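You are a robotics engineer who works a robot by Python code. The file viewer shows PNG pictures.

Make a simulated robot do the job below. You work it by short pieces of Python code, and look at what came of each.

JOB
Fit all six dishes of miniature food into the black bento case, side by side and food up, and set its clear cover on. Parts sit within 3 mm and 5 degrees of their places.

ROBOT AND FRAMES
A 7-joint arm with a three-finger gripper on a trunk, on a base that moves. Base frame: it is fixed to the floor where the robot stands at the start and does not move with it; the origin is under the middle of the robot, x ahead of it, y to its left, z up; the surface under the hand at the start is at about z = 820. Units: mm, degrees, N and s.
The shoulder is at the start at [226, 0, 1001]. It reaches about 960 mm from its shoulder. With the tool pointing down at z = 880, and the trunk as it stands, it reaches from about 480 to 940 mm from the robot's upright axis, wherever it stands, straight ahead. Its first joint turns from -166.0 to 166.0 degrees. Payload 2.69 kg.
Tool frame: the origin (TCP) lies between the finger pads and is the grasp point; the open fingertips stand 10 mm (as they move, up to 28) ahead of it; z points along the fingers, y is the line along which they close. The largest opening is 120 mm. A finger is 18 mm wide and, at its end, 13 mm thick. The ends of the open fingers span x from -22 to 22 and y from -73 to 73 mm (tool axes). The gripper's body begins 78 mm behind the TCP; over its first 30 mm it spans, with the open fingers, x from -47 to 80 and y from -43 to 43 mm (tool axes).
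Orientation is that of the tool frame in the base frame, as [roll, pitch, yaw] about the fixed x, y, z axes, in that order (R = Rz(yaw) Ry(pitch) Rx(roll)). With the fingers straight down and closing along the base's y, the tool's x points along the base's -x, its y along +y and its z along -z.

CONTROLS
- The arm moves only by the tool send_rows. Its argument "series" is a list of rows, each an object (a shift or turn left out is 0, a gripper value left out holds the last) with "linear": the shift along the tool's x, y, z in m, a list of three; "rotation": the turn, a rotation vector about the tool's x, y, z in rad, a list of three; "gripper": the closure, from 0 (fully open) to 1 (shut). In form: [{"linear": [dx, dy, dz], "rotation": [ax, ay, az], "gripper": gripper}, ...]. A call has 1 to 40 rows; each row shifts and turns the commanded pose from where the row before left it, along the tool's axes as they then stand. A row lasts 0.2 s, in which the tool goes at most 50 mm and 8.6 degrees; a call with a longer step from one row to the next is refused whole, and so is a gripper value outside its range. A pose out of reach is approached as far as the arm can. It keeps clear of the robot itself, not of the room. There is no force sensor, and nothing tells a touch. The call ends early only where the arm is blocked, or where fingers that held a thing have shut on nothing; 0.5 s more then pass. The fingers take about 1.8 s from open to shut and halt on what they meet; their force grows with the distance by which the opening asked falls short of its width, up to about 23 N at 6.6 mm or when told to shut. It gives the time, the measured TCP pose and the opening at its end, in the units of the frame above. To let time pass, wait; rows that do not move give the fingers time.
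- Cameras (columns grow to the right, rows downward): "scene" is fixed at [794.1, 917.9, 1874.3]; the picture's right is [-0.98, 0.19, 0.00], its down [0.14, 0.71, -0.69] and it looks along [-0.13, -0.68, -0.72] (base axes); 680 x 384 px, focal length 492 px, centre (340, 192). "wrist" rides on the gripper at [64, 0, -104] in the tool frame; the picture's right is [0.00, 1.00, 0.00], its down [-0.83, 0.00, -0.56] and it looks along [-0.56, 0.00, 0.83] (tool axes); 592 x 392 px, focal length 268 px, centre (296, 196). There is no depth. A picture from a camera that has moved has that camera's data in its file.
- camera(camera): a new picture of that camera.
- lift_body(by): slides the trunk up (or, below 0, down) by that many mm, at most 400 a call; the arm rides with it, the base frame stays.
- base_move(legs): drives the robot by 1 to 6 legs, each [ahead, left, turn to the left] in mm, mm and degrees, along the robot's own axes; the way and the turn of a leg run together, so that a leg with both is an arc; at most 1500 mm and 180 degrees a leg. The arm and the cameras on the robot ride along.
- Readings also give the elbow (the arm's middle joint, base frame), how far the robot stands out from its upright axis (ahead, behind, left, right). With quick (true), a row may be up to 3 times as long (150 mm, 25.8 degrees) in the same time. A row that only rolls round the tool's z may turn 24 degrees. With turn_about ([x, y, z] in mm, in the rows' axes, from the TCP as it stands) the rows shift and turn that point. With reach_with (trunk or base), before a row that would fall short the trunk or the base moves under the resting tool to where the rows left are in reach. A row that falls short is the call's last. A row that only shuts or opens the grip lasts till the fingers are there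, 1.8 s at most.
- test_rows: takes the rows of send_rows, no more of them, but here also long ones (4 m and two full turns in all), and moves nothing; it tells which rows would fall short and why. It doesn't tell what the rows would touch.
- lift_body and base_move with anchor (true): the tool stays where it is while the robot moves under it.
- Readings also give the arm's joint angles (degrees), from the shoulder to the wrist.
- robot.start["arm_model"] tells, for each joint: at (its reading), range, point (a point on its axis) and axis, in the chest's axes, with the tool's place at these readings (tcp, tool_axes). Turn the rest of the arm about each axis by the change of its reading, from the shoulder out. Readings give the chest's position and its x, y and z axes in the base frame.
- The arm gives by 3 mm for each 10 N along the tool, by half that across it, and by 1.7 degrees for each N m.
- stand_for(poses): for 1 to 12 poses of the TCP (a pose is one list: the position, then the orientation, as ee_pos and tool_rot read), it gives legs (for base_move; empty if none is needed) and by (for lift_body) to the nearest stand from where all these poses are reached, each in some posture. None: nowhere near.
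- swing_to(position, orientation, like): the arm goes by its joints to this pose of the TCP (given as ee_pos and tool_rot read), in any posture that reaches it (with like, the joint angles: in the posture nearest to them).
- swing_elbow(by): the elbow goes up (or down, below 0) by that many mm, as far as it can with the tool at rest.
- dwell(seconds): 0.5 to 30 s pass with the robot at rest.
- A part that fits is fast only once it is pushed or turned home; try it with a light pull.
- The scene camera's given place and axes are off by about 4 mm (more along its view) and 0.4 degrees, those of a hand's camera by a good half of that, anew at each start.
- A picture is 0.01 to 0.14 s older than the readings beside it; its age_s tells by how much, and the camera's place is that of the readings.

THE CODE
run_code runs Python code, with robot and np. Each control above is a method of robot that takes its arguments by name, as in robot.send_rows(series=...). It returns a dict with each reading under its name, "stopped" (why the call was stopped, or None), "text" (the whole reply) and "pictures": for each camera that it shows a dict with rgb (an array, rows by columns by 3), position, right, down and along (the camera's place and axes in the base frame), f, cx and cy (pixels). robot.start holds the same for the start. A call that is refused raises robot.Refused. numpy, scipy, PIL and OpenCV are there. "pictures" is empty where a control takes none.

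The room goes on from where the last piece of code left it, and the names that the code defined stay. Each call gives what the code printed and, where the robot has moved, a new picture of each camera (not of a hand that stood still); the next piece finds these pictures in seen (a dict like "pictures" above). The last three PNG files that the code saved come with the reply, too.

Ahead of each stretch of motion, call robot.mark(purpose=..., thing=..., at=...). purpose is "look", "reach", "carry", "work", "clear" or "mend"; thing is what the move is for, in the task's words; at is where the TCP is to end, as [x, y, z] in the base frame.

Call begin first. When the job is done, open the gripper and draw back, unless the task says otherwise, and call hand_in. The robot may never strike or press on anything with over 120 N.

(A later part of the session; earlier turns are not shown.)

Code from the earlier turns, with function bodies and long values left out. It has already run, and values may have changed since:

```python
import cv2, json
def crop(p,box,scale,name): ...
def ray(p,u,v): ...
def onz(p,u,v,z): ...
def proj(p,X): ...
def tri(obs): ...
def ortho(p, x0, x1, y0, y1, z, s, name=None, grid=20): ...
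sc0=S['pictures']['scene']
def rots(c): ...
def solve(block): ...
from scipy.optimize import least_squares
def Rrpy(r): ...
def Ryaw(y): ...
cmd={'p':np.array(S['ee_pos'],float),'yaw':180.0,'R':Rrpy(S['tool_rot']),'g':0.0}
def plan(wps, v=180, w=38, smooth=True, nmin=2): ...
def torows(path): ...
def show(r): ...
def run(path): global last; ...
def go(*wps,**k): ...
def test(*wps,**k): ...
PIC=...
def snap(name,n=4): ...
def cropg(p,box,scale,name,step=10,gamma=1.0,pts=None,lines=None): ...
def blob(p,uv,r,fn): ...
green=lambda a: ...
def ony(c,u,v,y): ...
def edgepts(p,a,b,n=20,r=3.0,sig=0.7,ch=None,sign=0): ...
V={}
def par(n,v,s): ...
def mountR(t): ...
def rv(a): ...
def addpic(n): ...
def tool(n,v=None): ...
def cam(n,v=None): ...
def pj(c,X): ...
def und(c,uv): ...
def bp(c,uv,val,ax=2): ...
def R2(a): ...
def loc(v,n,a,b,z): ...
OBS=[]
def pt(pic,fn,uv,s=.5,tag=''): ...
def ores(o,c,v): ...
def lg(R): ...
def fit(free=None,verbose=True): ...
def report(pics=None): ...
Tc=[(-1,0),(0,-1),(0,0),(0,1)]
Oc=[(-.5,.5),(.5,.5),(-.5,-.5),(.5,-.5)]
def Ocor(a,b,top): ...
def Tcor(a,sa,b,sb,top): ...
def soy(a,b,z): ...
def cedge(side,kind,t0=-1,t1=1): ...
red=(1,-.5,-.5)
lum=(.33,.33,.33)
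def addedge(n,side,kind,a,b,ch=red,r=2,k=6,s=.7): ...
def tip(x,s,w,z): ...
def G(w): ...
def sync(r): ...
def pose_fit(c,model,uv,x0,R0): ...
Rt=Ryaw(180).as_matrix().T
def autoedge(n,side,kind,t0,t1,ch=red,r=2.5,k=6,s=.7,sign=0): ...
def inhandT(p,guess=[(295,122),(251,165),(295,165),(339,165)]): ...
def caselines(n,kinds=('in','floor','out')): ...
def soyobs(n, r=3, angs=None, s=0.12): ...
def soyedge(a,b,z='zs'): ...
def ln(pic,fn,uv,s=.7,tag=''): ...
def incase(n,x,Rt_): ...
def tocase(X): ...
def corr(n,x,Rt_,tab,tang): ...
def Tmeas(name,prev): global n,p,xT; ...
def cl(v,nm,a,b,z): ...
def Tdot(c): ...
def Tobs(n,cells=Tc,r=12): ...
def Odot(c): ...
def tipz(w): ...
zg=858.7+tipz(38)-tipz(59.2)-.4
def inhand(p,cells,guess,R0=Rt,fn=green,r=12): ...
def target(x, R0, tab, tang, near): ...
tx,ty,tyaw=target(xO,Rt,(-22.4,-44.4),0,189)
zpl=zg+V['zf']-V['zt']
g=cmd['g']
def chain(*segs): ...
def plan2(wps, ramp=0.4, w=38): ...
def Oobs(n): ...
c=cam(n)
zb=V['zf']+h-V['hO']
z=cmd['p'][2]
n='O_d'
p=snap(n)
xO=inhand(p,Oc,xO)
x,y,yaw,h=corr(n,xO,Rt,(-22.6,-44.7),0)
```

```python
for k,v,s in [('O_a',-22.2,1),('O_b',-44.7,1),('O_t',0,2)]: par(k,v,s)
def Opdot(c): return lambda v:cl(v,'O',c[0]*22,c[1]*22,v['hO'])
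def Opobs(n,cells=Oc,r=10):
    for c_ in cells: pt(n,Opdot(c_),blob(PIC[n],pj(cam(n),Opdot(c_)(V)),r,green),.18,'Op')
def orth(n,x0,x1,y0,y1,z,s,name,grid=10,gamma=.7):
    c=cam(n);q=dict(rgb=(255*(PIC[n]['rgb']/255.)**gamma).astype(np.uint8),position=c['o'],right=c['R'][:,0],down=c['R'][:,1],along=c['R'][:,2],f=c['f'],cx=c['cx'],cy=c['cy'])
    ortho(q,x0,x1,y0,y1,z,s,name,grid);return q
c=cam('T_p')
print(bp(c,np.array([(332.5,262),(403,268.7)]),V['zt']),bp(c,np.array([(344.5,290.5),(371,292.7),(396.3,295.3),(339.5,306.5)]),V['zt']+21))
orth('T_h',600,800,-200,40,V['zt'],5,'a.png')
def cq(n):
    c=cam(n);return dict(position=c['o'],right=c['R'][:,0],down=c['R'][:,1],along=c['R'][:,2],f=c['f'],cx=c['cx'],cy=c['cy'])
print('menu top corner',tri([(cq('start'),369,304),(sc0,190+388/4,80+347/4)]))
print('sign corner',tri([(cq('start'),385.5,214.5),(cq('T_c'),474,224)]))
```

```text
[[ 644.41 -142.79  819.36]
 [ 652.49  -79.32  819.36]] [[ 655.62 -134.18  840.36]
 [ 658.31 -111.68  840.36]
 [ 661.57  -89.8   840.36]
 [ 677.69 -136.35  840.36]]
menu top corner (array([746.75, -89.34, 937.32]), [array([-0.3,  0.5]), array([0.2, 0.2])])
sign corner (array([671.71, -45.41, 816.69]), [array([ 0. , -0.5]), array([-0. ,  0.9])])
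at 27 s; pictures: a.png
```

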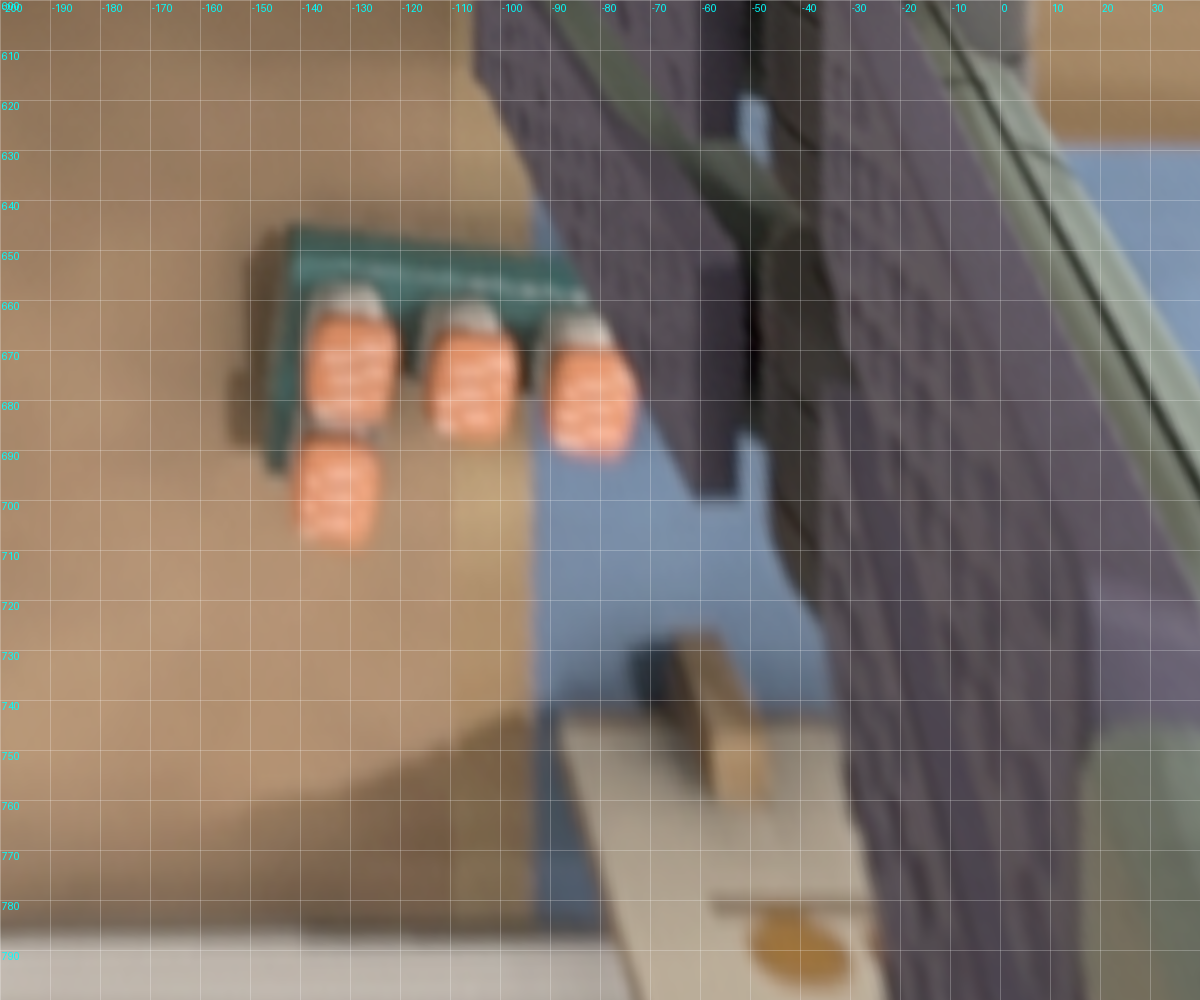

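```python
for k,v,s in [('Lx',656.2,3),('Ly',-133.8,3),('La',-7.3,3)]: par(k,v,s)
x,y,z=cmd['p'];yaw=cmd['yaw']
robot.mark(purpose='clear',thing='dish of pink mochi',at=[x,y,900])
run(np.array([[x,y,z,yaw,G(46)]]))
n='O_r';p=snap(n);addpic(n)
for k in 'xyzabc': V[f'{n}.{k}']=V[f'O_d.{k}']
Opobs(n);Oobs(n);print([V[k] for k in ('O_a','O_b','O_t','hO')])
gp=loc(V,'L',11,5.5,0);yL=270+V['La']
robot.mark(purpose='reach',thing='dish of salmon sushi',at=[gp[0],gp[1],860])
run(plan2([(x,y,897,yaw,G(46),60),(x,y+25,912,yaw+3,G(46),130),(gp[0],gp[1]-20,905,yL-3,G(54),150),(gp[0],gp[1]+.5,892,yL,G(54),70),(gp[0],gp[1]+.5,880,yL,G(54),40)]))
n='L_p';p=snap(n);addpic(n);cropg(p,(200,20,400,220),5,'a.png',gamma=.6)
```

```text
{'stopped': None, 'time_s': 27.9, 'ee_pos': [667.6, -384.3, 875.1], 'tool_rot': [-180.0, 0.0, -171.4], 'gripper_width': 45.5, 'joint angles': [0.1, 101.1, 86.6, 80.7, 79.6, 95.1, 89.9], 'elbow': [578.6, -36.9, 1068.9], 'chest position': [127.4, -0.6, 1001.8]}
O_r [ 667.6 -384.3  875.1] [-180.     0.  -171.4] 45.5 [ 602.7 -396.2  977.7]
O_r [ 0.32 -0.62  0.09 -0.01 -0.08 -0.07] {'Op': (-0.0, 0.06), 'Tp': (0.02, 0.05), 'Nin': (0.45, 0.72), 'Ein': (-0.02, 0.12), 'Efloor': (-0.01, 0.18), 'Nflb': (-0.28, 0.18)}
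[np.float64(-22.223314409882008), np.float64(-44.62214636800713), np.float64(-0.10725931745596354), np.float64(21.2136976311845)]
{'stopped': None, 'time_s': 31.8, 'ee_pos': [668.6, -128.6, 880.6], 'tool_rot': [-179.8, -0.2, -97.5], 'gripper_width': 54.4, 'joint angles': [-40.5, 105.6, 83.7, 109.4, 73.3, 90.3, 27.8], 'elbow': [512.5, 198.7, 1102.6], 'chest position': [127.4, -0.6, 1001.8]}
L_p [ 668.6 -128.6  880.6] [-179.8   -0.2  -97.5] 54.4 [ 658.6 -194.4  982.9]
at 32 s; pictures: scene, wrist, a.png
```

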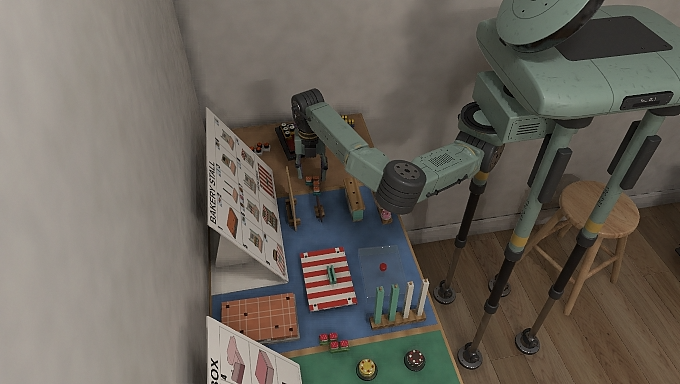

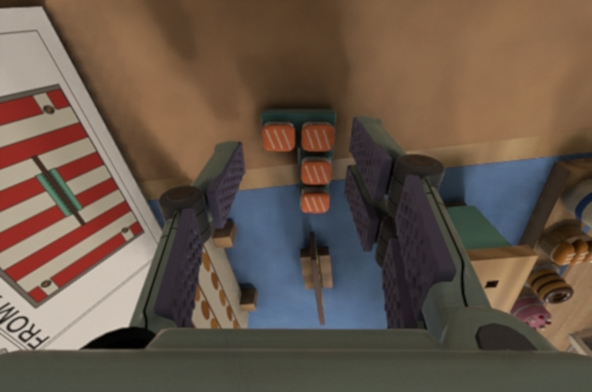

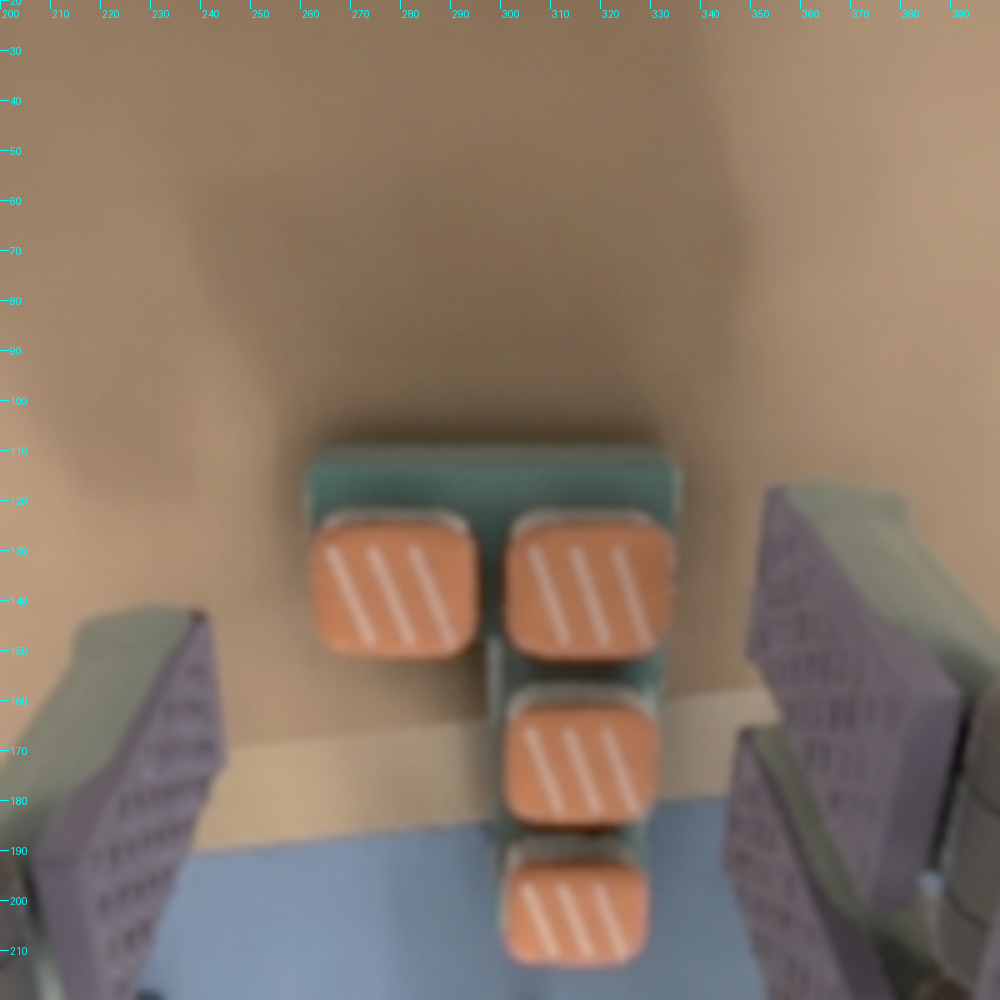

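```python
Lc=[(0,0),(0,1),(0,2),(1,0)]
def patch(p,c,X0,R,ha,hb,st=.1):
    A,B=np.meshgrid(np.arange(-ha,ha+1e-6,st),np.arange(-hb,hb+1e-6,st),indexing='ij')
    uv=(pj(c,X0+A[...,None]*R[:,0]+B[...,None]*R[:,1])-.5).astype(np.float32)
    return A,B,cv2.remap(p['rgb'].astype(np.float32),uv[...,0],uv[...,1],cv2.INTER_CUBIC)
def stripes(p,c,X0,R,init=(-23,4.8,5.5),verbose=False):
    # R[:,0] = long axis of the slab
    X0=np.array(X0,float)
    for it in range(3):
        A,B,I=patch(p,c,X0,R,7.4,6.2,.2);w=np.log(I[...,2]+I[...,1]+10)-np.log(I[...,0]+5)*.7
        def basis(x):
            d=np.array([np.sin(np.radians(x[2])),np.cos(np.radians(x[2]))]);m=0
            for k in (-1,0,1):
                a=A-x[0]-k*x[3];b=B-x[1];s=a*d[0]+b*d[1];t=a*d[1]-b*d[0]
                m=m+np.exp(-t**2/(2*.62**2))/(1+np.exp((abs(s)-x[4])/.35))
            return np.stack([m.ravel(),np.ones(A.size),A.ravel(),B.ravel(),A.ravel()**2,B.ravel()**2],1)
        def res(x):
            M=basis(x);k=np.linalg.lstsq(M,w.ravel(),rcond=None)[0];k[0]=abs(k[0]);return M@k-w.ravel()
        starts=[[a,0,*init] for a in ((-1.2,0,1.2) if it==0 else (0,))]
        s=min((least_squares(res,x0) for x0 in starts),key=lambda s:s.cost)
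        X0=X0+s.x[0]*R[:,0]+s.x[1]*R[:,1]
    if verbose: print(s.x)
    return pj(c,X0)
def Rz3(a): return rv([0,0,a])
def inhand2(p,cells,x,R0,finder,tilt=3):
    M=np.array([[a*22,b*22,0] for a,b in cells],float);c=cam('tool');x=np.r_[x,0,0,0][:6]
    R=rv(x[3:])@R0;uv=np.array([finder(p,c,x[:3]+R@m,R) for m in M])
    f=lambda x:np.r_[(pj(c,x[:3]+M@(rv(x[3:])@R0).T)-uv).ravel()/.1,x[3:5]/tilt]
    s=least_squares(f,x);print(s.x,s.fun);return s.x
RL=Ryaw(270).as_matrix().T
print(bp(cam('tool'),np.array([(318,139),(316.7,174),(315,204),(278.7,139)]),39))
xL=inhand2(p,Lc,bp(cam('tool'),np.array((318,139.)),39),RL,lambda *a:stripes(*a,verbose=True),.3)
c=cam('tool')
print(bp(c,edgepts(p,(268,108.7),(328,109),5,2,ch=(-1,1,0)),xL[2]+21.2))
print(bp(c,edgepts(p,(261.3,115),(262,126),3,2,ch=(-1,1,0)),xL[2]+12.2),bp(c,edgepts(p,(336.3,115),(335.7,126),3,2,ch=(-1,1,0)),xL[2]+12.2))
```

```text
[[  5.77  12.07  39.  ]
 [-16.17  12.3   39.  ]
 [-38.1   12.16  39.  ]
 [  5.74  -9.54  39.  ]]
[ -0.     0.01 -19.95   4.5    6.17]
[ -0.01   0.02 -20.04   4.51   6.33]
[ -0.02   0.06 -19.73   4.5    6.43]
[ -0.     0.   -19.88   4.49   6.03]
[ 5.47 12.29 38.92 -0.27 -0.22 -0.06] [ 0.77 -0.95  0.17  0.2  -0.69 -0.38 -0.34  1.1  -0.91 -0.72]
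[[ 16.07 -16.72  60.12]
 [ 15.92  -7.81  60.12]
 [ 16.     1.11  60.12]
 [ 16.32  10.01  60.12]
 [ 16.11  18.92  60.12]]
[[ 15.25 -19.77  51.12]
 [ 12.08 -19.85  51.12]] [[15.3  22.53 51.12]
 [12.14 22.73 51.12]]
at 32 s; pictures: none, as the robot has not moved
```

```python
def grasp(n,x,R0,gp,ztop,w,v=45):
    # gp: grip point in dish coordinates (mm); ztop: wanted depth of the food top in the tool frame
    t,R=tool(n);d=R@(x[:3]+rv(x[3:])@R0@np.array([*gp,0])-[0,0,ztop]);q=cmd['p']+d;yaw=cmd['yaw']-x[5]
    print('grasp',q,yaw)
    path=plan2([(q[0],q[1],q[2]+.5*(-d[2]),yaw,cmd['g'],v),(*q,yaw,cmd['g'],v)])
    return run(np.vstack([path,path[-1],[*path[-1][:4],G(w)]]))
grasp(n,xL,RL,(11,5.5),18.9,31)
p=snap('L_g');xL=inhand2(p,Lc,[5.5,11,19],RL,stripes);cropg(p,(200,90,400,260),6,'a.png',gamma=.6)
```

```text
grasp [ 666.53 -129.04  859.94] 262.7579140262986
{'stopped': None, 'time_s': 33.8, 'ee_pos': [667.6, -128.6, 859.3], 'tool_rot': [-179.8, -0.2, -97.2], 'gripper_width': 39.2, 'joint angles': [-40.5, 104.4, 85.7, 110.4, 75.1, 88.8, 26.8], 'elbow': [514.2, 198.5, 1093.1], 'chest position': [127.4, -0.6, 1001.8]}
L_g [ 667.6 -128.6  859.3] [-179.8   -0.2  -97.2] 39.2 [ 658.7 -193.8  964.4]
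[ 5.76 10.96 18.79 -0.37  0.72  0.35] [ 1.57  2.4  -2.04 -4.38  1.19  2.04 -0.7  -0.11 -0.12  0.24]
at 34 s; pictures: scene, wrist, a.png
```

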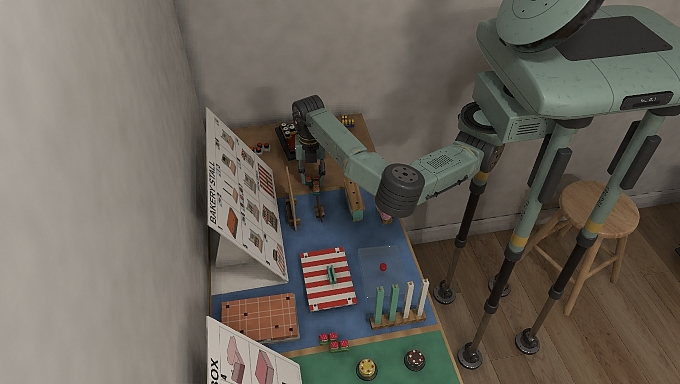

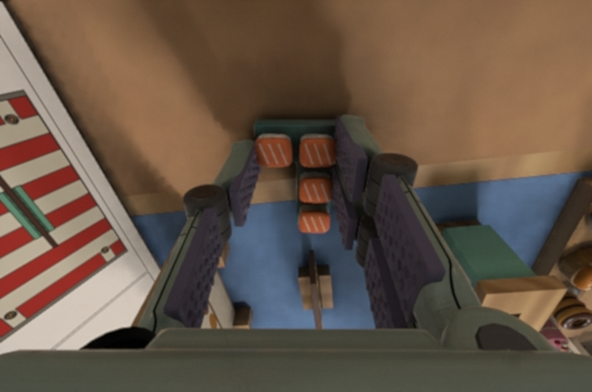

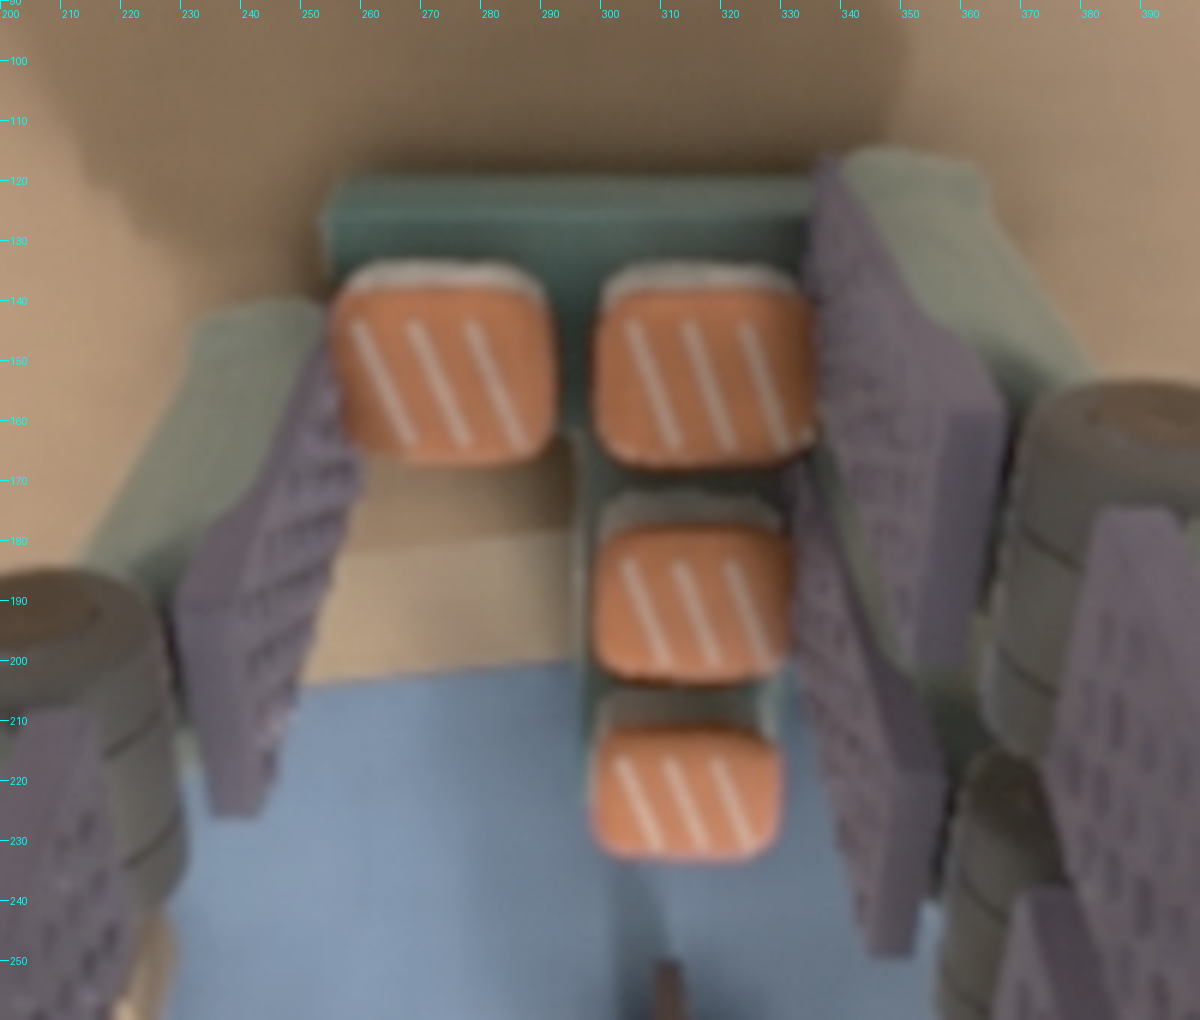

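```python
xL=np.array([5.7,10.96,18.85,0,0,0.2])
tx,ty,tyaw=target(xL,RL,(-33.2,55.2),-90,189);print(tx,ty,tyaw)
zpl=V['zf']+21.2+xL[2]
x,y,z=cmd['p'];yaw=cmd['yaw'];g=cmd['g']
robot.mark(purpose='carry',thing='dish of salmon sushi',at=[tx,ty,zpl])
run(plan2([(x,y,z+10,yaw,g,25),(x,y-8,890,yaw-2,g,90),(x,y-40,900,yaw-16,g,120),(tx,ty+10,900,tyaw,g,110),(tx-.3,ty+.4,895,tyaw,g,40),(tx-.3,ty+.4,zpl+12,tyaw,g,20)]))
n='L_c';p=snap(n);addpic(n);xL=inhand2(p,Lc,xL,RL,stripes)
cropg(p,(0,0,492,280),3,'a.png',gamma=.55,step=20,lines=caselines(n))
```

```text
646.8336681857857 -298.1188431947515 188.93549835408794
{'stopped': None, 'time_s': 38.0, 'ee_pos': [646.9, -297.2, 887.1], 'tool_rot': [-180.0, 0.0, -171.0], 'gripper_width': 39.2, 'joint angles': [-14.5, 101.9, 82.7, 97.1, 77.2, 95.6, 87.1], 'elbow': [575.2, 52.8, 1079.3], 'chest position': [127.4, -0.6, 1001.8]}
L_c [ 646.9 -297.2  887.1] [-180.    0. -171.] 39.2 [ 583.7 -308.6  990.2]
[ 5.76 10.93 18.96 -0.48  0.04  0.23] [ 0.76  1.04 -1.03 -1.9   0.59  0.88 -0.32 -0.04 -0.16  0.01]
at 38 s; pictures: scene, wrist, a.png
```

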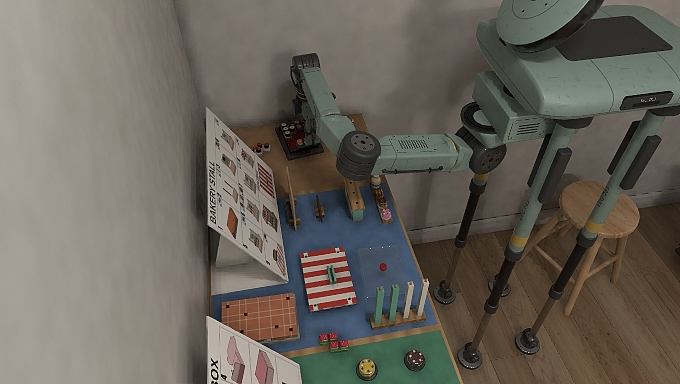

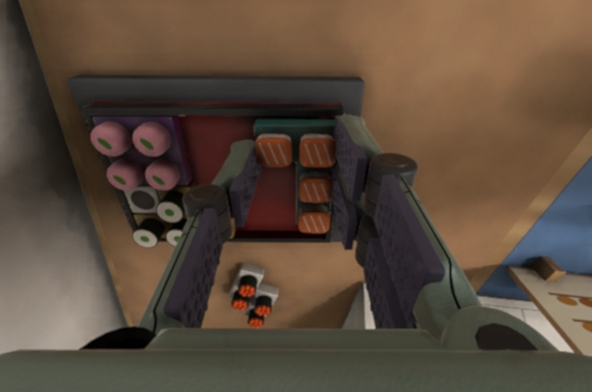

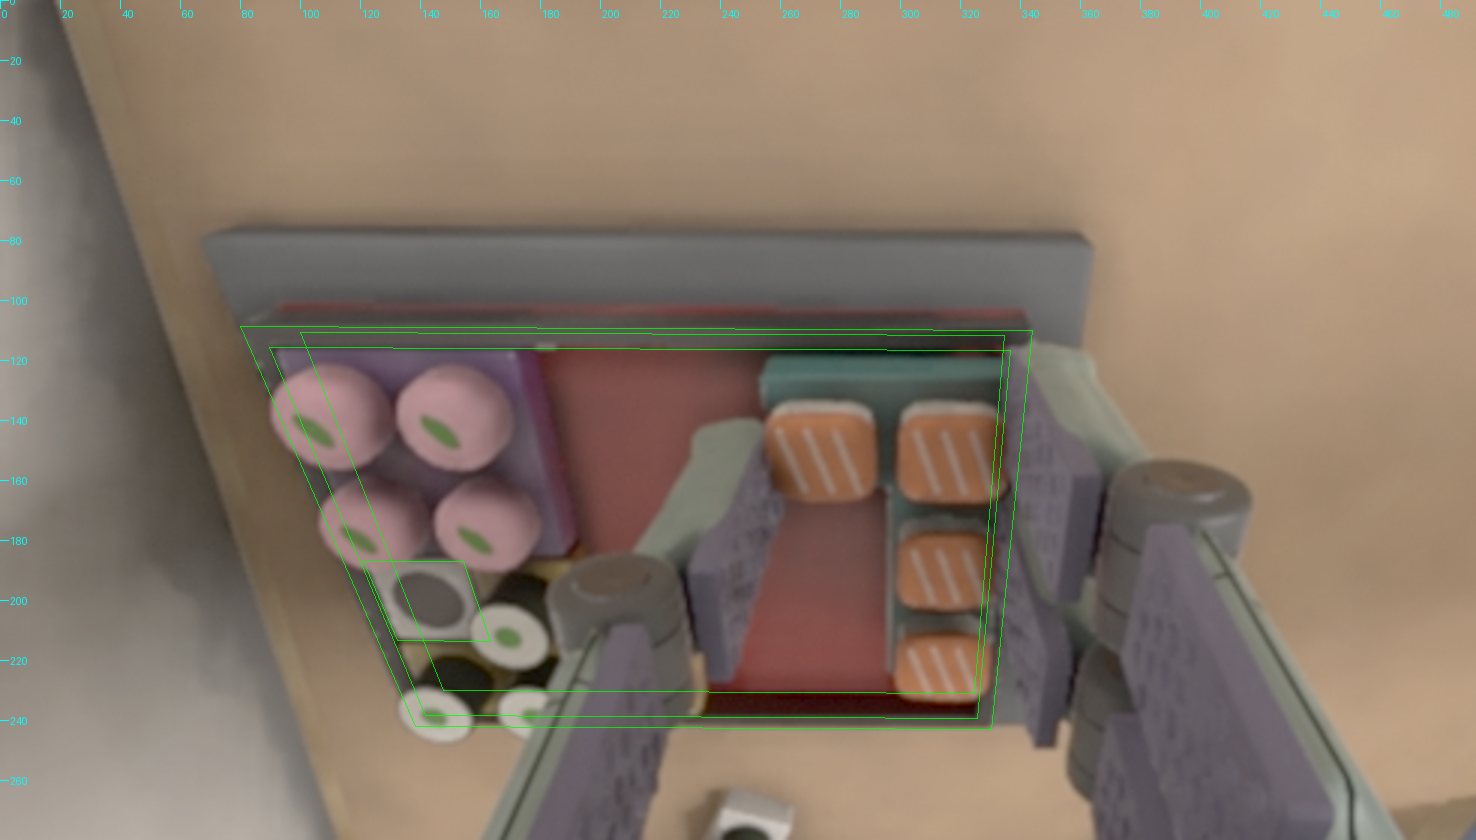

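```python
OBS[:]=[o for o in OBS if not(o['pic']=='O_r' and o['tag']=='Nin' and abs(ores(o,cam('O_r'),V)).max()>1)]
def Lobs(n):
    Opobs(n);Tobs(n,Tc[:2],r=7);fit(lambda k:k.startswith(n+'.'),False)
    for a in [('N','in',-.12,.28,red,2.5,8,.4),('F','floor',.1,.6,lum,2.5,6,.5),('F','in',.1,.9,lum,2,6,.6),('N','flb',-.9,.9,red,2.5,8,.9),('E','fl',-.95,-.65,red,2.5,4,.6)]: autoedge(n,*a)
    fit(verbose=False);report([n])
Lobs(n)
x,y,yaw,h=corr(n,xL,RL,(-33.3,55.4),-90)
if np.hypot(x-cmd['p'][0],y-cmd['p'][1])<1 and abs(yaw-cmd['yaw'])<.6:
    z=cmd['p'][2]
    run(plan2([(x,y,z-1.5,yaw,cmd['g'],8),(x,y,z-(h-21.4),yaw,cmd['g'],14)]))
    n='L_d';p=snap(n);addpic(n);xL=inhand2(p,Lc,xL,RL,stripes);Lobs(n)
    x,y,yaw,h=corr(n,xL,RL,(-33.6,55.7),-90)
    cropg(p,(60,60,380,270),4,'a.png',gamma=.5)
```

```text
L_c [ 0.24 -0.11 -0.04  0.03 -0.05  0.16] {'Op': (-0.01, 0.06), 'Tp': (0.0, 0.01), 'Nin': (0.02, 0.39), 'Ffloor': (-0.05, 0.09), 'Fin': (-0.27, 0.17), 'Nflb': (-0.1, 0.12), 'Efl': (-0.16, 0.09)}
now [-33.36  55.4 ] 33.08 -89.83 [ 0.07 -0.5 ] shift [ 0.03 -0.02] -0.17
{'stopped': None, 'time_s': 39.6, 'ee_pos': [647.5, -298.2, 875.9], 'tool_rot': [-180.0, 0.0, -171.0], 'gripper_width': 39.2, 'joint angles': [-14.6, 101.1, 83.6, 97.6, 78.1, 94.7, 86.9], 'elbow': [575.1, 55.3, 1072.9], 'chest position': [127.3, -0.6, 1001.8]}
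L_d [ 647.5 -298.2  875.9] [-180.    0. -171.] 39.2 [ 584.  -309.5  979.3]
[ 5.67 10.95 19.1  -0.17  0.02  0.26] [ 0.82  1.2  -1.08 -2.16  0.63  1.   -0.36 -0.06 -0.06  0.01]
L_d [ 0.67 -0.37  0.53  0.01 -0.05  0.35] {'Op': (0.01, 0.04), 'Tp': (-0.0, 0.04), 'Nin': (-0.03, 0.48), 'Ffloor': (0.02, 0.05), 'Fin': (-0.52, 0.28), 'Nflb': (0.13, 0.11), 'Efl': (-0.11, 0.37)}
now [-32.85  55.08] 21.83 -89.84 [-0.   -0.18] shift [-0.86  0.48] -0.16
at 40 s; pictures: scene, wrist, a.png
```

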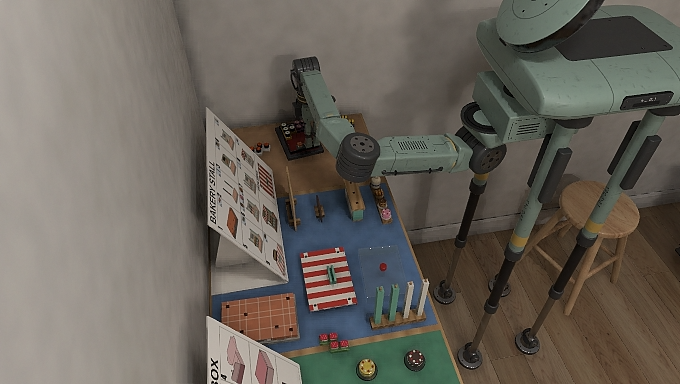

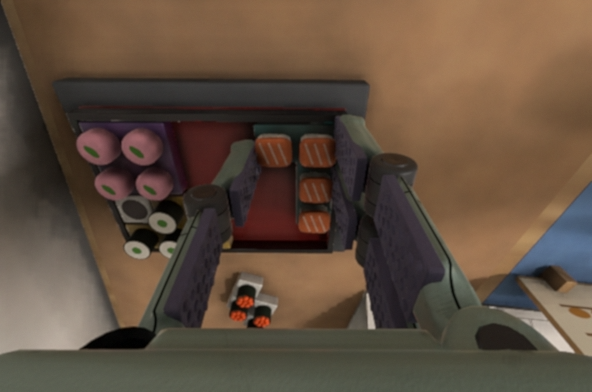

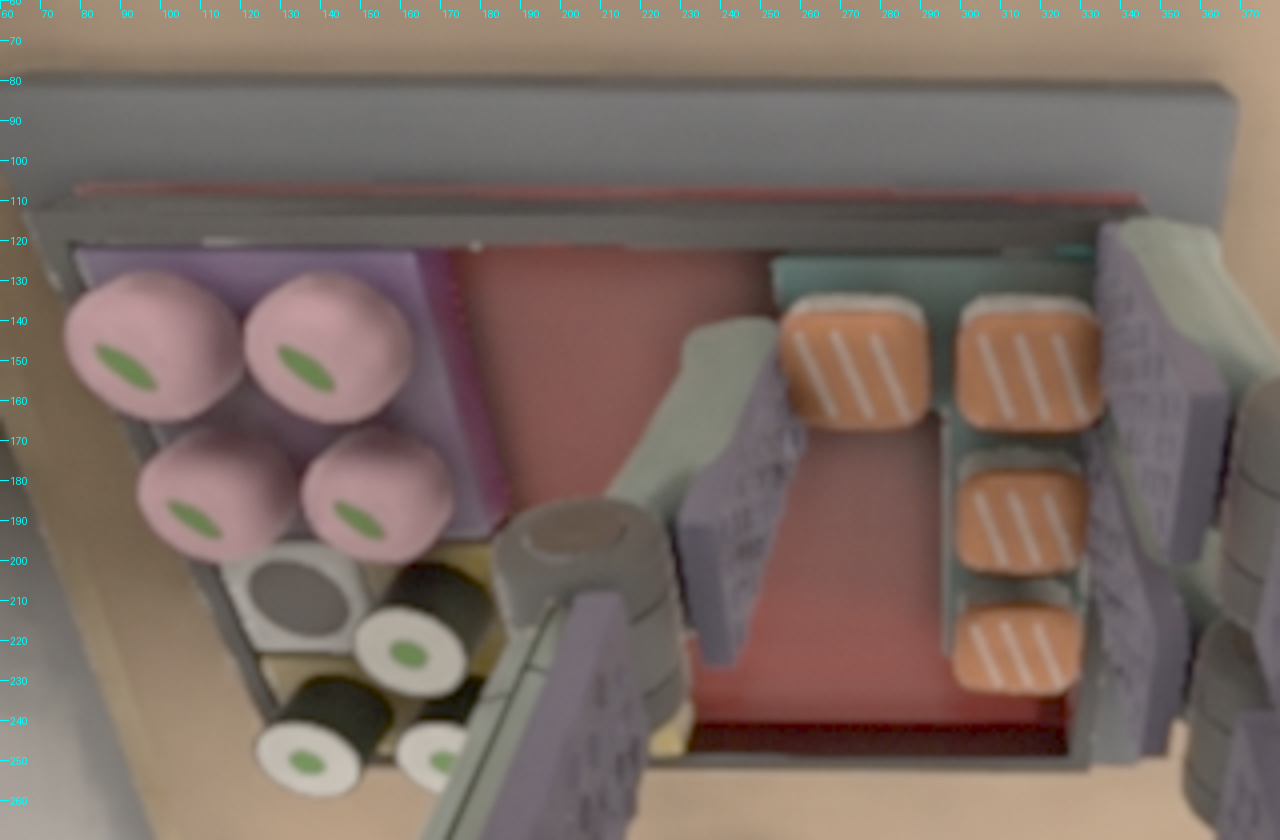

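```python
z=cmd['p'][2]-.3;g=cmd['g']
run(np.array([[x,y,z,yaw,g],[x,y,z,yaw,g],[x,y,z,yaw,g],[x,y,z,yaw,G(46)]]))
n='L_r';p=snap(n);addpic(n);xL=inhand2(p,Lc,xL,RL,stripes);Lobs(n)
corr(n,xL,RL,(-33.6,55.7),-90)
for k,v,s in [('L_a',-33.5,1),('L_b',55.6,1),('L_t',-90,2),('hL',21.2,1)]: par(k,v,s)
def dot(nm,c): return lambda v:cl(v,nm,c[0]*22,c[1]*22,v['h'+nm])
def pobs(n,nm,cells,finder,s=.25):
    for c_ in cells: pt(n,dot(nm,c_),finder(PIC[n],cam(n),dot(nm,c_)(V),Rz3(V['Ca']+V[nm+'_t'])),s,nm+'p')
pobs(n,'L',Lc,stripes);fit(verbose=False);print([V[k] for k in ('L_a','L_b','L_t','hL')])
# scene camera: correct it by known points
rs=[robot.camera(camera='scene')['pictures']['scene'] for _ in range(4)];scn=dict(rs[0]);scn['rgb']=np.mean([r['rgb'] for r in rs],0).astype(np.uint8)
K=[(soy(0,0,'zs')(V),(230+426/7,90+253/7)),(loc(V,'T',0,0,V['zt']+21.8),(230+878/7,90+514/7)),(loc(V,'T',0,22,V['zt']+21.8),(230+888/7,90+547/7)),(loc(V,'L',0,44,V['zt']+21)+[-1.2,0,0],(230+607/7,90+688/7)),(loc(V,'L',22,0,V['zt']+21)+[-1.2,0,0],(230+552/7,90+615/7))]
def scam(x):
    R=rv(x[3:]);return dict(scn,position=scn['position']+x[:3],right=R@scn['right'],down=R@scn['down'],along=R@scn['along'])
s=least_squares(lambda x:np.r_[np.concatenate([proj(scam(x),X)-uv for X,uv in K])/.4,x[:3]/3,x[3:]/.3],np.zeros(6));print(s.x,s.fun);SCx=s.x
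ortho(scam(SCx),620,800,310,490,V['zt']+21.5,6,'a.png',10)
ortho(scam(SCx),440,660,100,400,V['zt']+.5,4,'b.png',10)
```

```text
{'stopped': None, 'time_s': 40.7, 'ee_pos': [646.2, -296.7, 874.6], 'tool_rot': [180.0, 0.0, -171.5], 'gripper_width': 45.9, 'joint angles': [-14.7, 101.0, 83.6, 97.8, 78.2, 94.7, 87.3], 'elbow': [575.1, 55.3, 1072.9], 'chest position': [127.4, -0.6, 1001.7]}
L_r [ 646.2 -296.7  874.6] [ 180.     0.  -171.5] 45.9 [ 583.1 -309.6  977.5]
[ 5.37 10.87 18.37  0.26 -0.12  0.32] [ 0.18  0.33 -0.21 -0.58  0.13  0.26 -0.1  -0.02  0.09 -0.04]
L_r [ 0.67 -0.62 -0.21  0.05 -0.03  0.03] {'Op': (0.0, 0.03), 'Tp': (-0.0, 0.03), 'Nin': (-0.04, 0.12), 'Ffloor': (0.01, 0.08), 'Fin': (-0.08, 0.0), 'Nflb': (0.08, 0.1), 'Efl': (0.01, 0.05)}
now [-33.26  55.42] 21.55 -90.37 [-0.18  0.19] shift [-0.31  0.27] 0.37
[np.float64(-33.26971231715122), np.float64(55.417272026947664), np.float64(-90.35410776161378), np.float64(21.622745173569733)]
[-1.06  0.61  0.7  -0.1   0.24 -0.07] [-0.57 -0.29  0.24 -0.21  0.43 -0.03 -0.04 -0.18  0.06  0.64 -0.35  0.2   0.23 -0.32  0.8  -0.24]
at 41 s; pictures: scene, wrist, a.png, b.png
```

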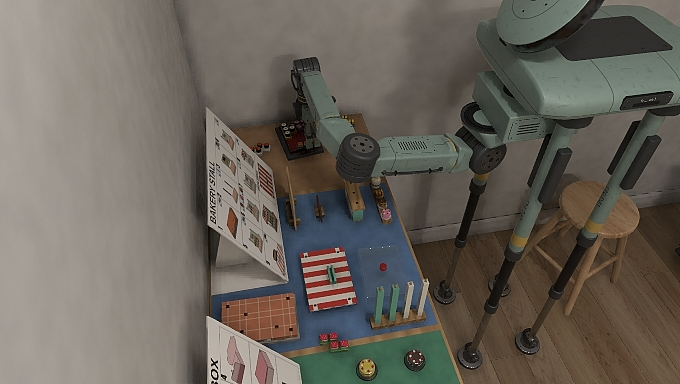

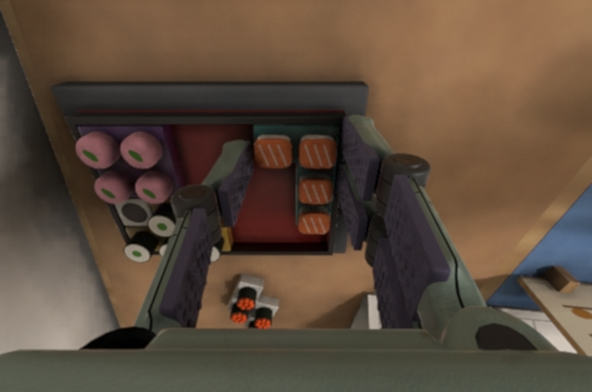

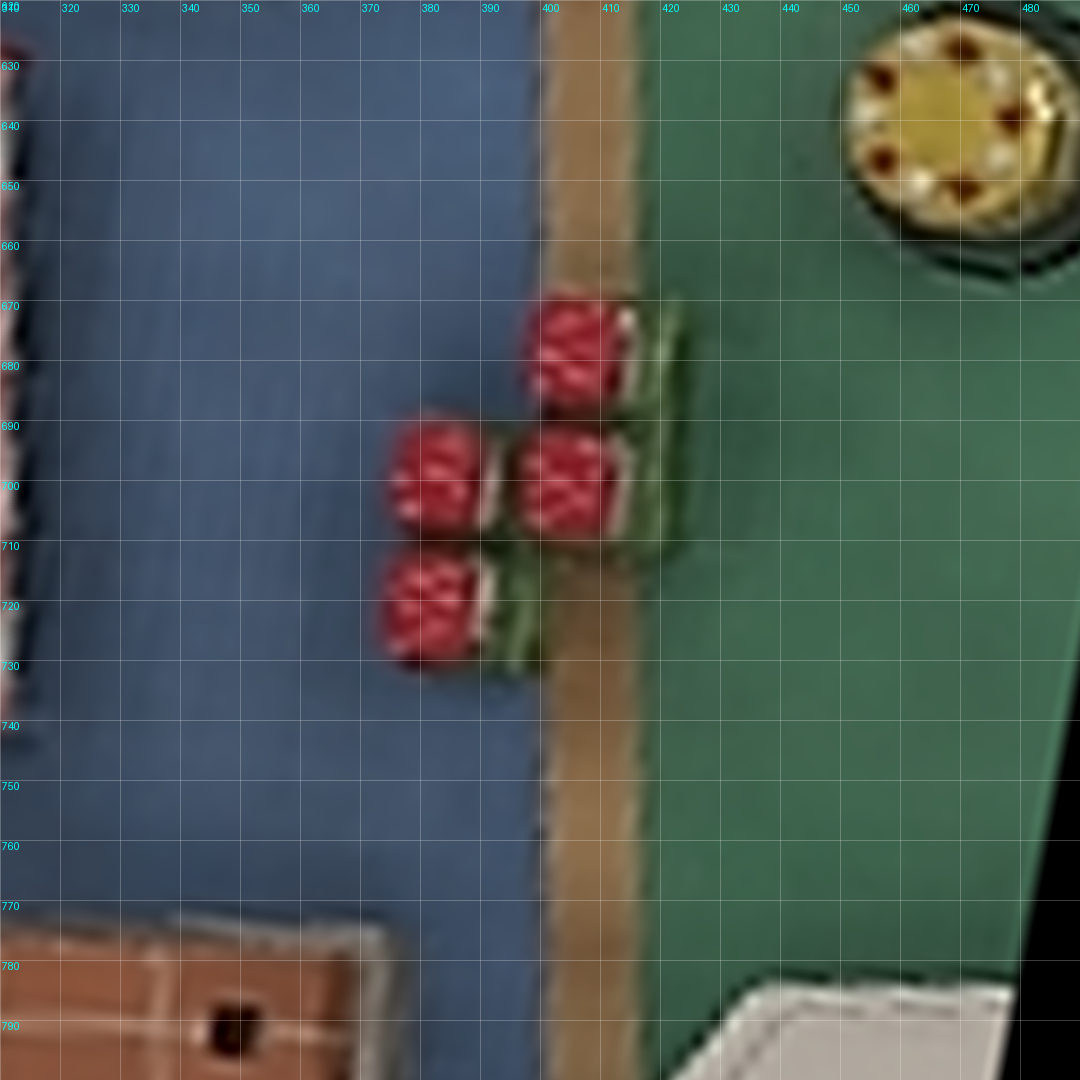

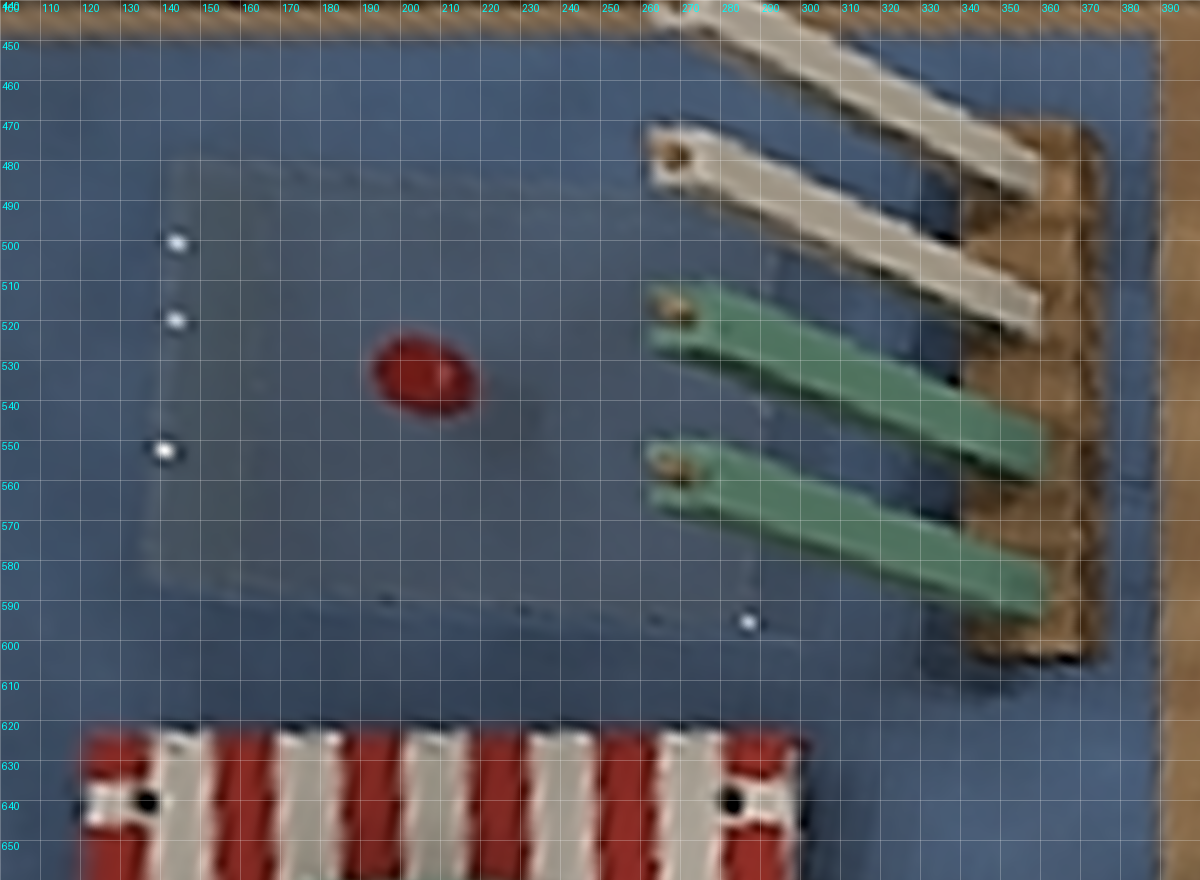

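```python
x,y,z=cmd['p'];yaw=cmd['yaw']
path=plan2([(x,y,900,yaw,G(46),70),(x+4,y+40,935,yaw+10,G(46),170),(655,70,945,275,G(56),190),(697,330,935,345,G(56),190),(699.8,394,910,357,G(56),130),(699.8,394,884,357,G(56),60)],w=41)
print(len(path),robot.test_rows(series=torows(path))['text'])
robot.mark(purpose='reach',thing='dish of tuna sushi',at=[699.8,394,860])
run(path)
n='Z_p';p=snap(n);addpic(n);cropg(p,(200,20,400,220),5,'a.png',gamma=.6)
```

```text
29 every row is in reach
{'stopped': None, 'time_s': 46.8, 'ee_pos': [701.1, 394.3, 883.2], 'tool_rot': [179.8, 0.0, -3.1], 'gripper_width': 55.3, 'joint angles': [-75.7, 103.1, 89.6, 70.5, 77.7, 94.7, 7.8], 'elbow': [346.5, 331.0, 1079.9], 'chest position': [126.2, -0.2, 1000.8]}
Z_p [701.1 394.3 883.2] [179.8   0.   -3.1] 55.3 [764.1 389.1 986.1]
at 47 s; pictures: scene, wrist, a.png
```

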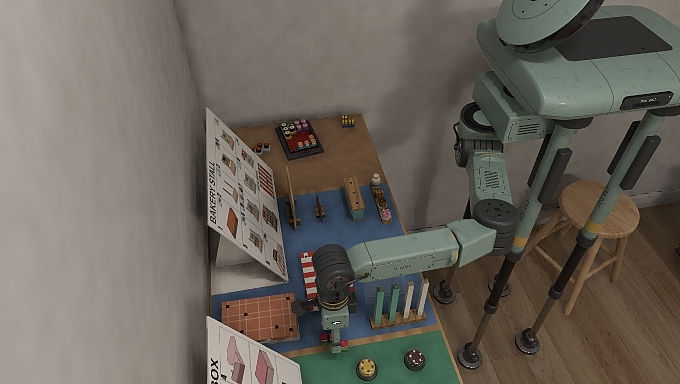

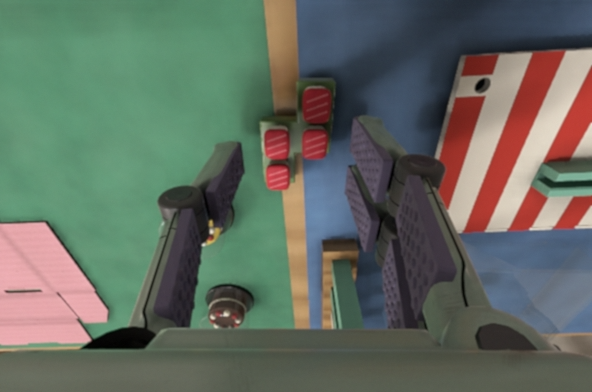

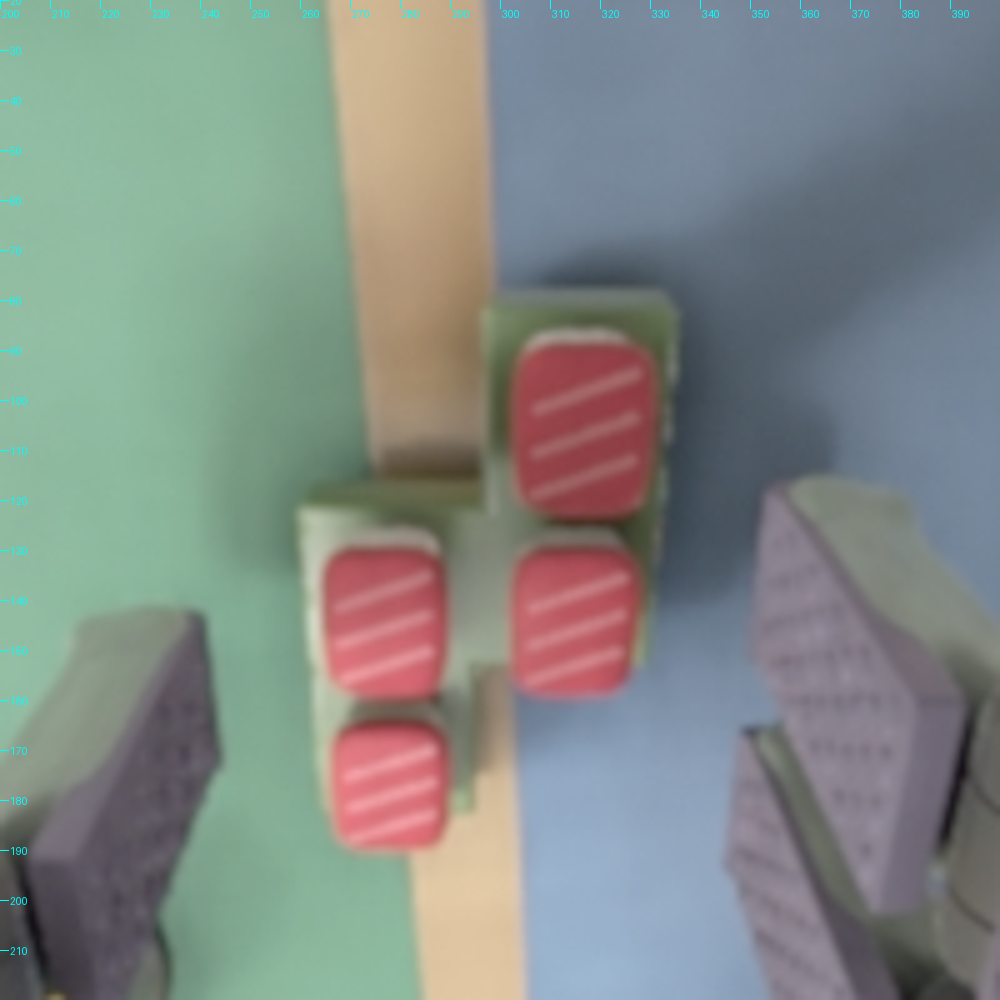

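```python
Zc=[(-1,.5),(0,.5),(0,-.5),(1,-.5)];RZ=Ryaw(0).as_matrix().T
st=lambda p,c,X,R:stripes(p,c,X,R,init=(-20,4.5,6))
xZ=inhand2(p,Zc,bp(cam('tool'),np.array((296.2,146.)),43),RZ,st,.3);xZ=inhand2(p,Zc,xZ,RZ,st,.3)
if abs(xZ[2]-43)<1.5:
    grasp(n,xZ,RZ,(0,0),18.7,29)
    p=snap('Z_g');xZ=inhand2(p,Zc,[0,0,18.7],RZ,st);cropg(p,(200,70,400,240),6,'a.png',gamma=.6)
```

```text
[ 38.33  -7.96 -56.08  10.85  50.74  -5.87] [ 23.14 -55.06  14.73  28.3  -51.3   80.83  11.52 -40.01  36.18 169.15]
code33:11: RuntimeWarning: invalid value encountered in log
  A,B,I=patch(p,c,X0,R,7.4,6.2,.2);w=np.log(I[...,2]+I[...,1]+10)-np.log(I[...,0]+5)*.7
Traceback (most recent call last):
  File "code33", line 28, in inhand2
    R=rv(x[3:])@R0;uv=np.array([finder(p,c,x[:3]+R@m,R) for m in M])
                                ~~~~~~^^^^^^^^^^^^^^^^^
  File "code39", line 3, in <lambda>
    st=lambda p,c,X,R:stripes(p,c,X,R,init=(-20,4.5,6))
                      ~~~~~~~^^^^^^^^^^^^^^^^^^^^^^^^^^
  File "code33", line 21, in stripes
    s=min((least_squares(res,x0) for x0 in starts),key=lambda s:s.cost)
  File "code33", line 21, in <genexpr>
    s=min((least_squares(res,x0) for x0 in starts),key=lambda s:s.cost)
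           ~~~~~~~~~~~~~^^^^^^^^
ValueError: Residuals are not finite in the initial point.
at 47 s; pictures: none, as the robot has not moved
```

```python
from scipy.ndimage import binary_erosion,binary_fill_holes,binary_closing,label
def st(p,c,X0,R,verbose=False):
    X0=np.array(X0,float)
    A,B,I=patch(p,c,X0,R,10,9,.2);I=np.clip(I,1,None)
    m=binary_fill_holes(I[...,0]>1.28*I[...,1]);m=binary_erosion(m,iterations=3)&(abs(A)<7.8)&(abs(B)<7)
    a,b=A[m],B[m];w=np.log(I[...,1]+I[...,2])[m];d=np.array([np.sin(np.radians(-20)),np.cos(np.radians(-20))])
    def res(x):
        mm=0
        for k in (-1,0,1):
            aa=a-x[0]-k*4.5;bb=b-x[1];s=aa*d[0]+bb*d[1];t=aa*d[1]-bb*d[0]
            mm=mm+np.exp(-t**2/(2*.62**2))/(1+np.exp((abs(s)-6.05)/.35))
        M=np.stack([mm,np.ones(a.size),a,b,a*a,b*b],1);k=np.linalg.lstsq(M,w,rcond=None)[0];k[0]=abs(k[0]);return M@k-w
    s=min((least_squares(res,[a0,0],bounds=(-2.5,2.5),loss='soft_l1',f_scale=.05) for a0 in (-1.2,0,1.2)),key=lambda s:s.cost)
    if verbose: print(s.x)
    return pj(c,X0+s.x[0]*R[:,0]+s.x[1]*R[:,1])
xZ=inhand2(p,Zc,bp(cam('tool'),np.array((296.2,146.)),43),RZ,st,.3);xZ=inhand2(p,Zc,xZ,RZ,st,.3)
inhand2(PIC['L_g'],Lc,[5.5,11,19],RL,st);inhand2(PIC['L_c'],Lc,[5.5,11,19],RL,st);inhand2(PIC['L_r'],Lc,[5.5,11,18.5],RL,st)
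```

```text
[ 0.13 -0.09 42.48  0.02  0.05  0.26] [-0.4   0.1   0.39 -0.2   0.46  0.08 -0.44  0.03  0.08  0.18]
[ 0.14 -0.1  42.45  0.04  0.05  0.27] [-0.31  0.08  0.31 -0.24  0.43  0.15 -0.41  0.01  0.12  0.16]
[ 5.46 10.95 19.87  1.06 -0.89  0.21] [ 0.65  1.28 -0.63 -2.21  0.4   0.99 -0.41 -0.09  0.35 -0.3 ]
[ 5.55 10.91 19.77  0.68 -0.58  0.23] [ 0.45  0.67 -0.59 -1.16  0.35  0.52 -0.21 -0.05  0.23 -0.19]
[ 5.29 10.85 18.77  0.78 -0.31  0.32] [-0.29 -0.31  0.42  0.61 -0.23 -0.29  0.09 -0.01  0.26 -0.1 ]
at 47 s; pictures: none, as the robot has not moved
```

```python
grasp(n,xZ,RZ,(0,0),18.9,29)
p=snap('Z_g');xZ=inhand2(p,Zc,[0,0,18.9],RZ,st);xZ=inhand2(p,Zc,xZ,RZ,st);cropg(p,(200,70,400,240),6,'a.png',gamma=.6)
```

```text
grasp [699.94 394.09 860.45] 356.7257487766165
{'stopped': None, 'time_s': 48.8, 'ee_pos': [701.7, 394.8, 859.6], 'tool_rot': [179.8, 0.0, -3.2], 'gripper_width': 36.2, 'joint angles': [-76.0, 101.4, 90.8, 71.7, 78.8, 92.8, 7.3], 'elbow': [345.8, 333.2, 1071.9], 'chest position': [126.2, -0.2, 1000.8]}
Z_g [701.7 394.8 859.6] [179.8   0.   -3.2] 36.2 [765.5 388.8 963.4]
[-1.35 -0.   20.01  0.65 -1.37  0.66] [-0.29  0.67 -0.64 -0.91  1.53 -1.1  -0.57  1.27  0.22 -0.46]
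[-1.59 -0.03 20.49  0.77 -2.    0.82] [-0.14  0.85 -0.97 -1.17  1.68 -1.36 -0.53  1.6   0.26 -0.67]
at 49 s; pictures: scene, wrist, a.png
```

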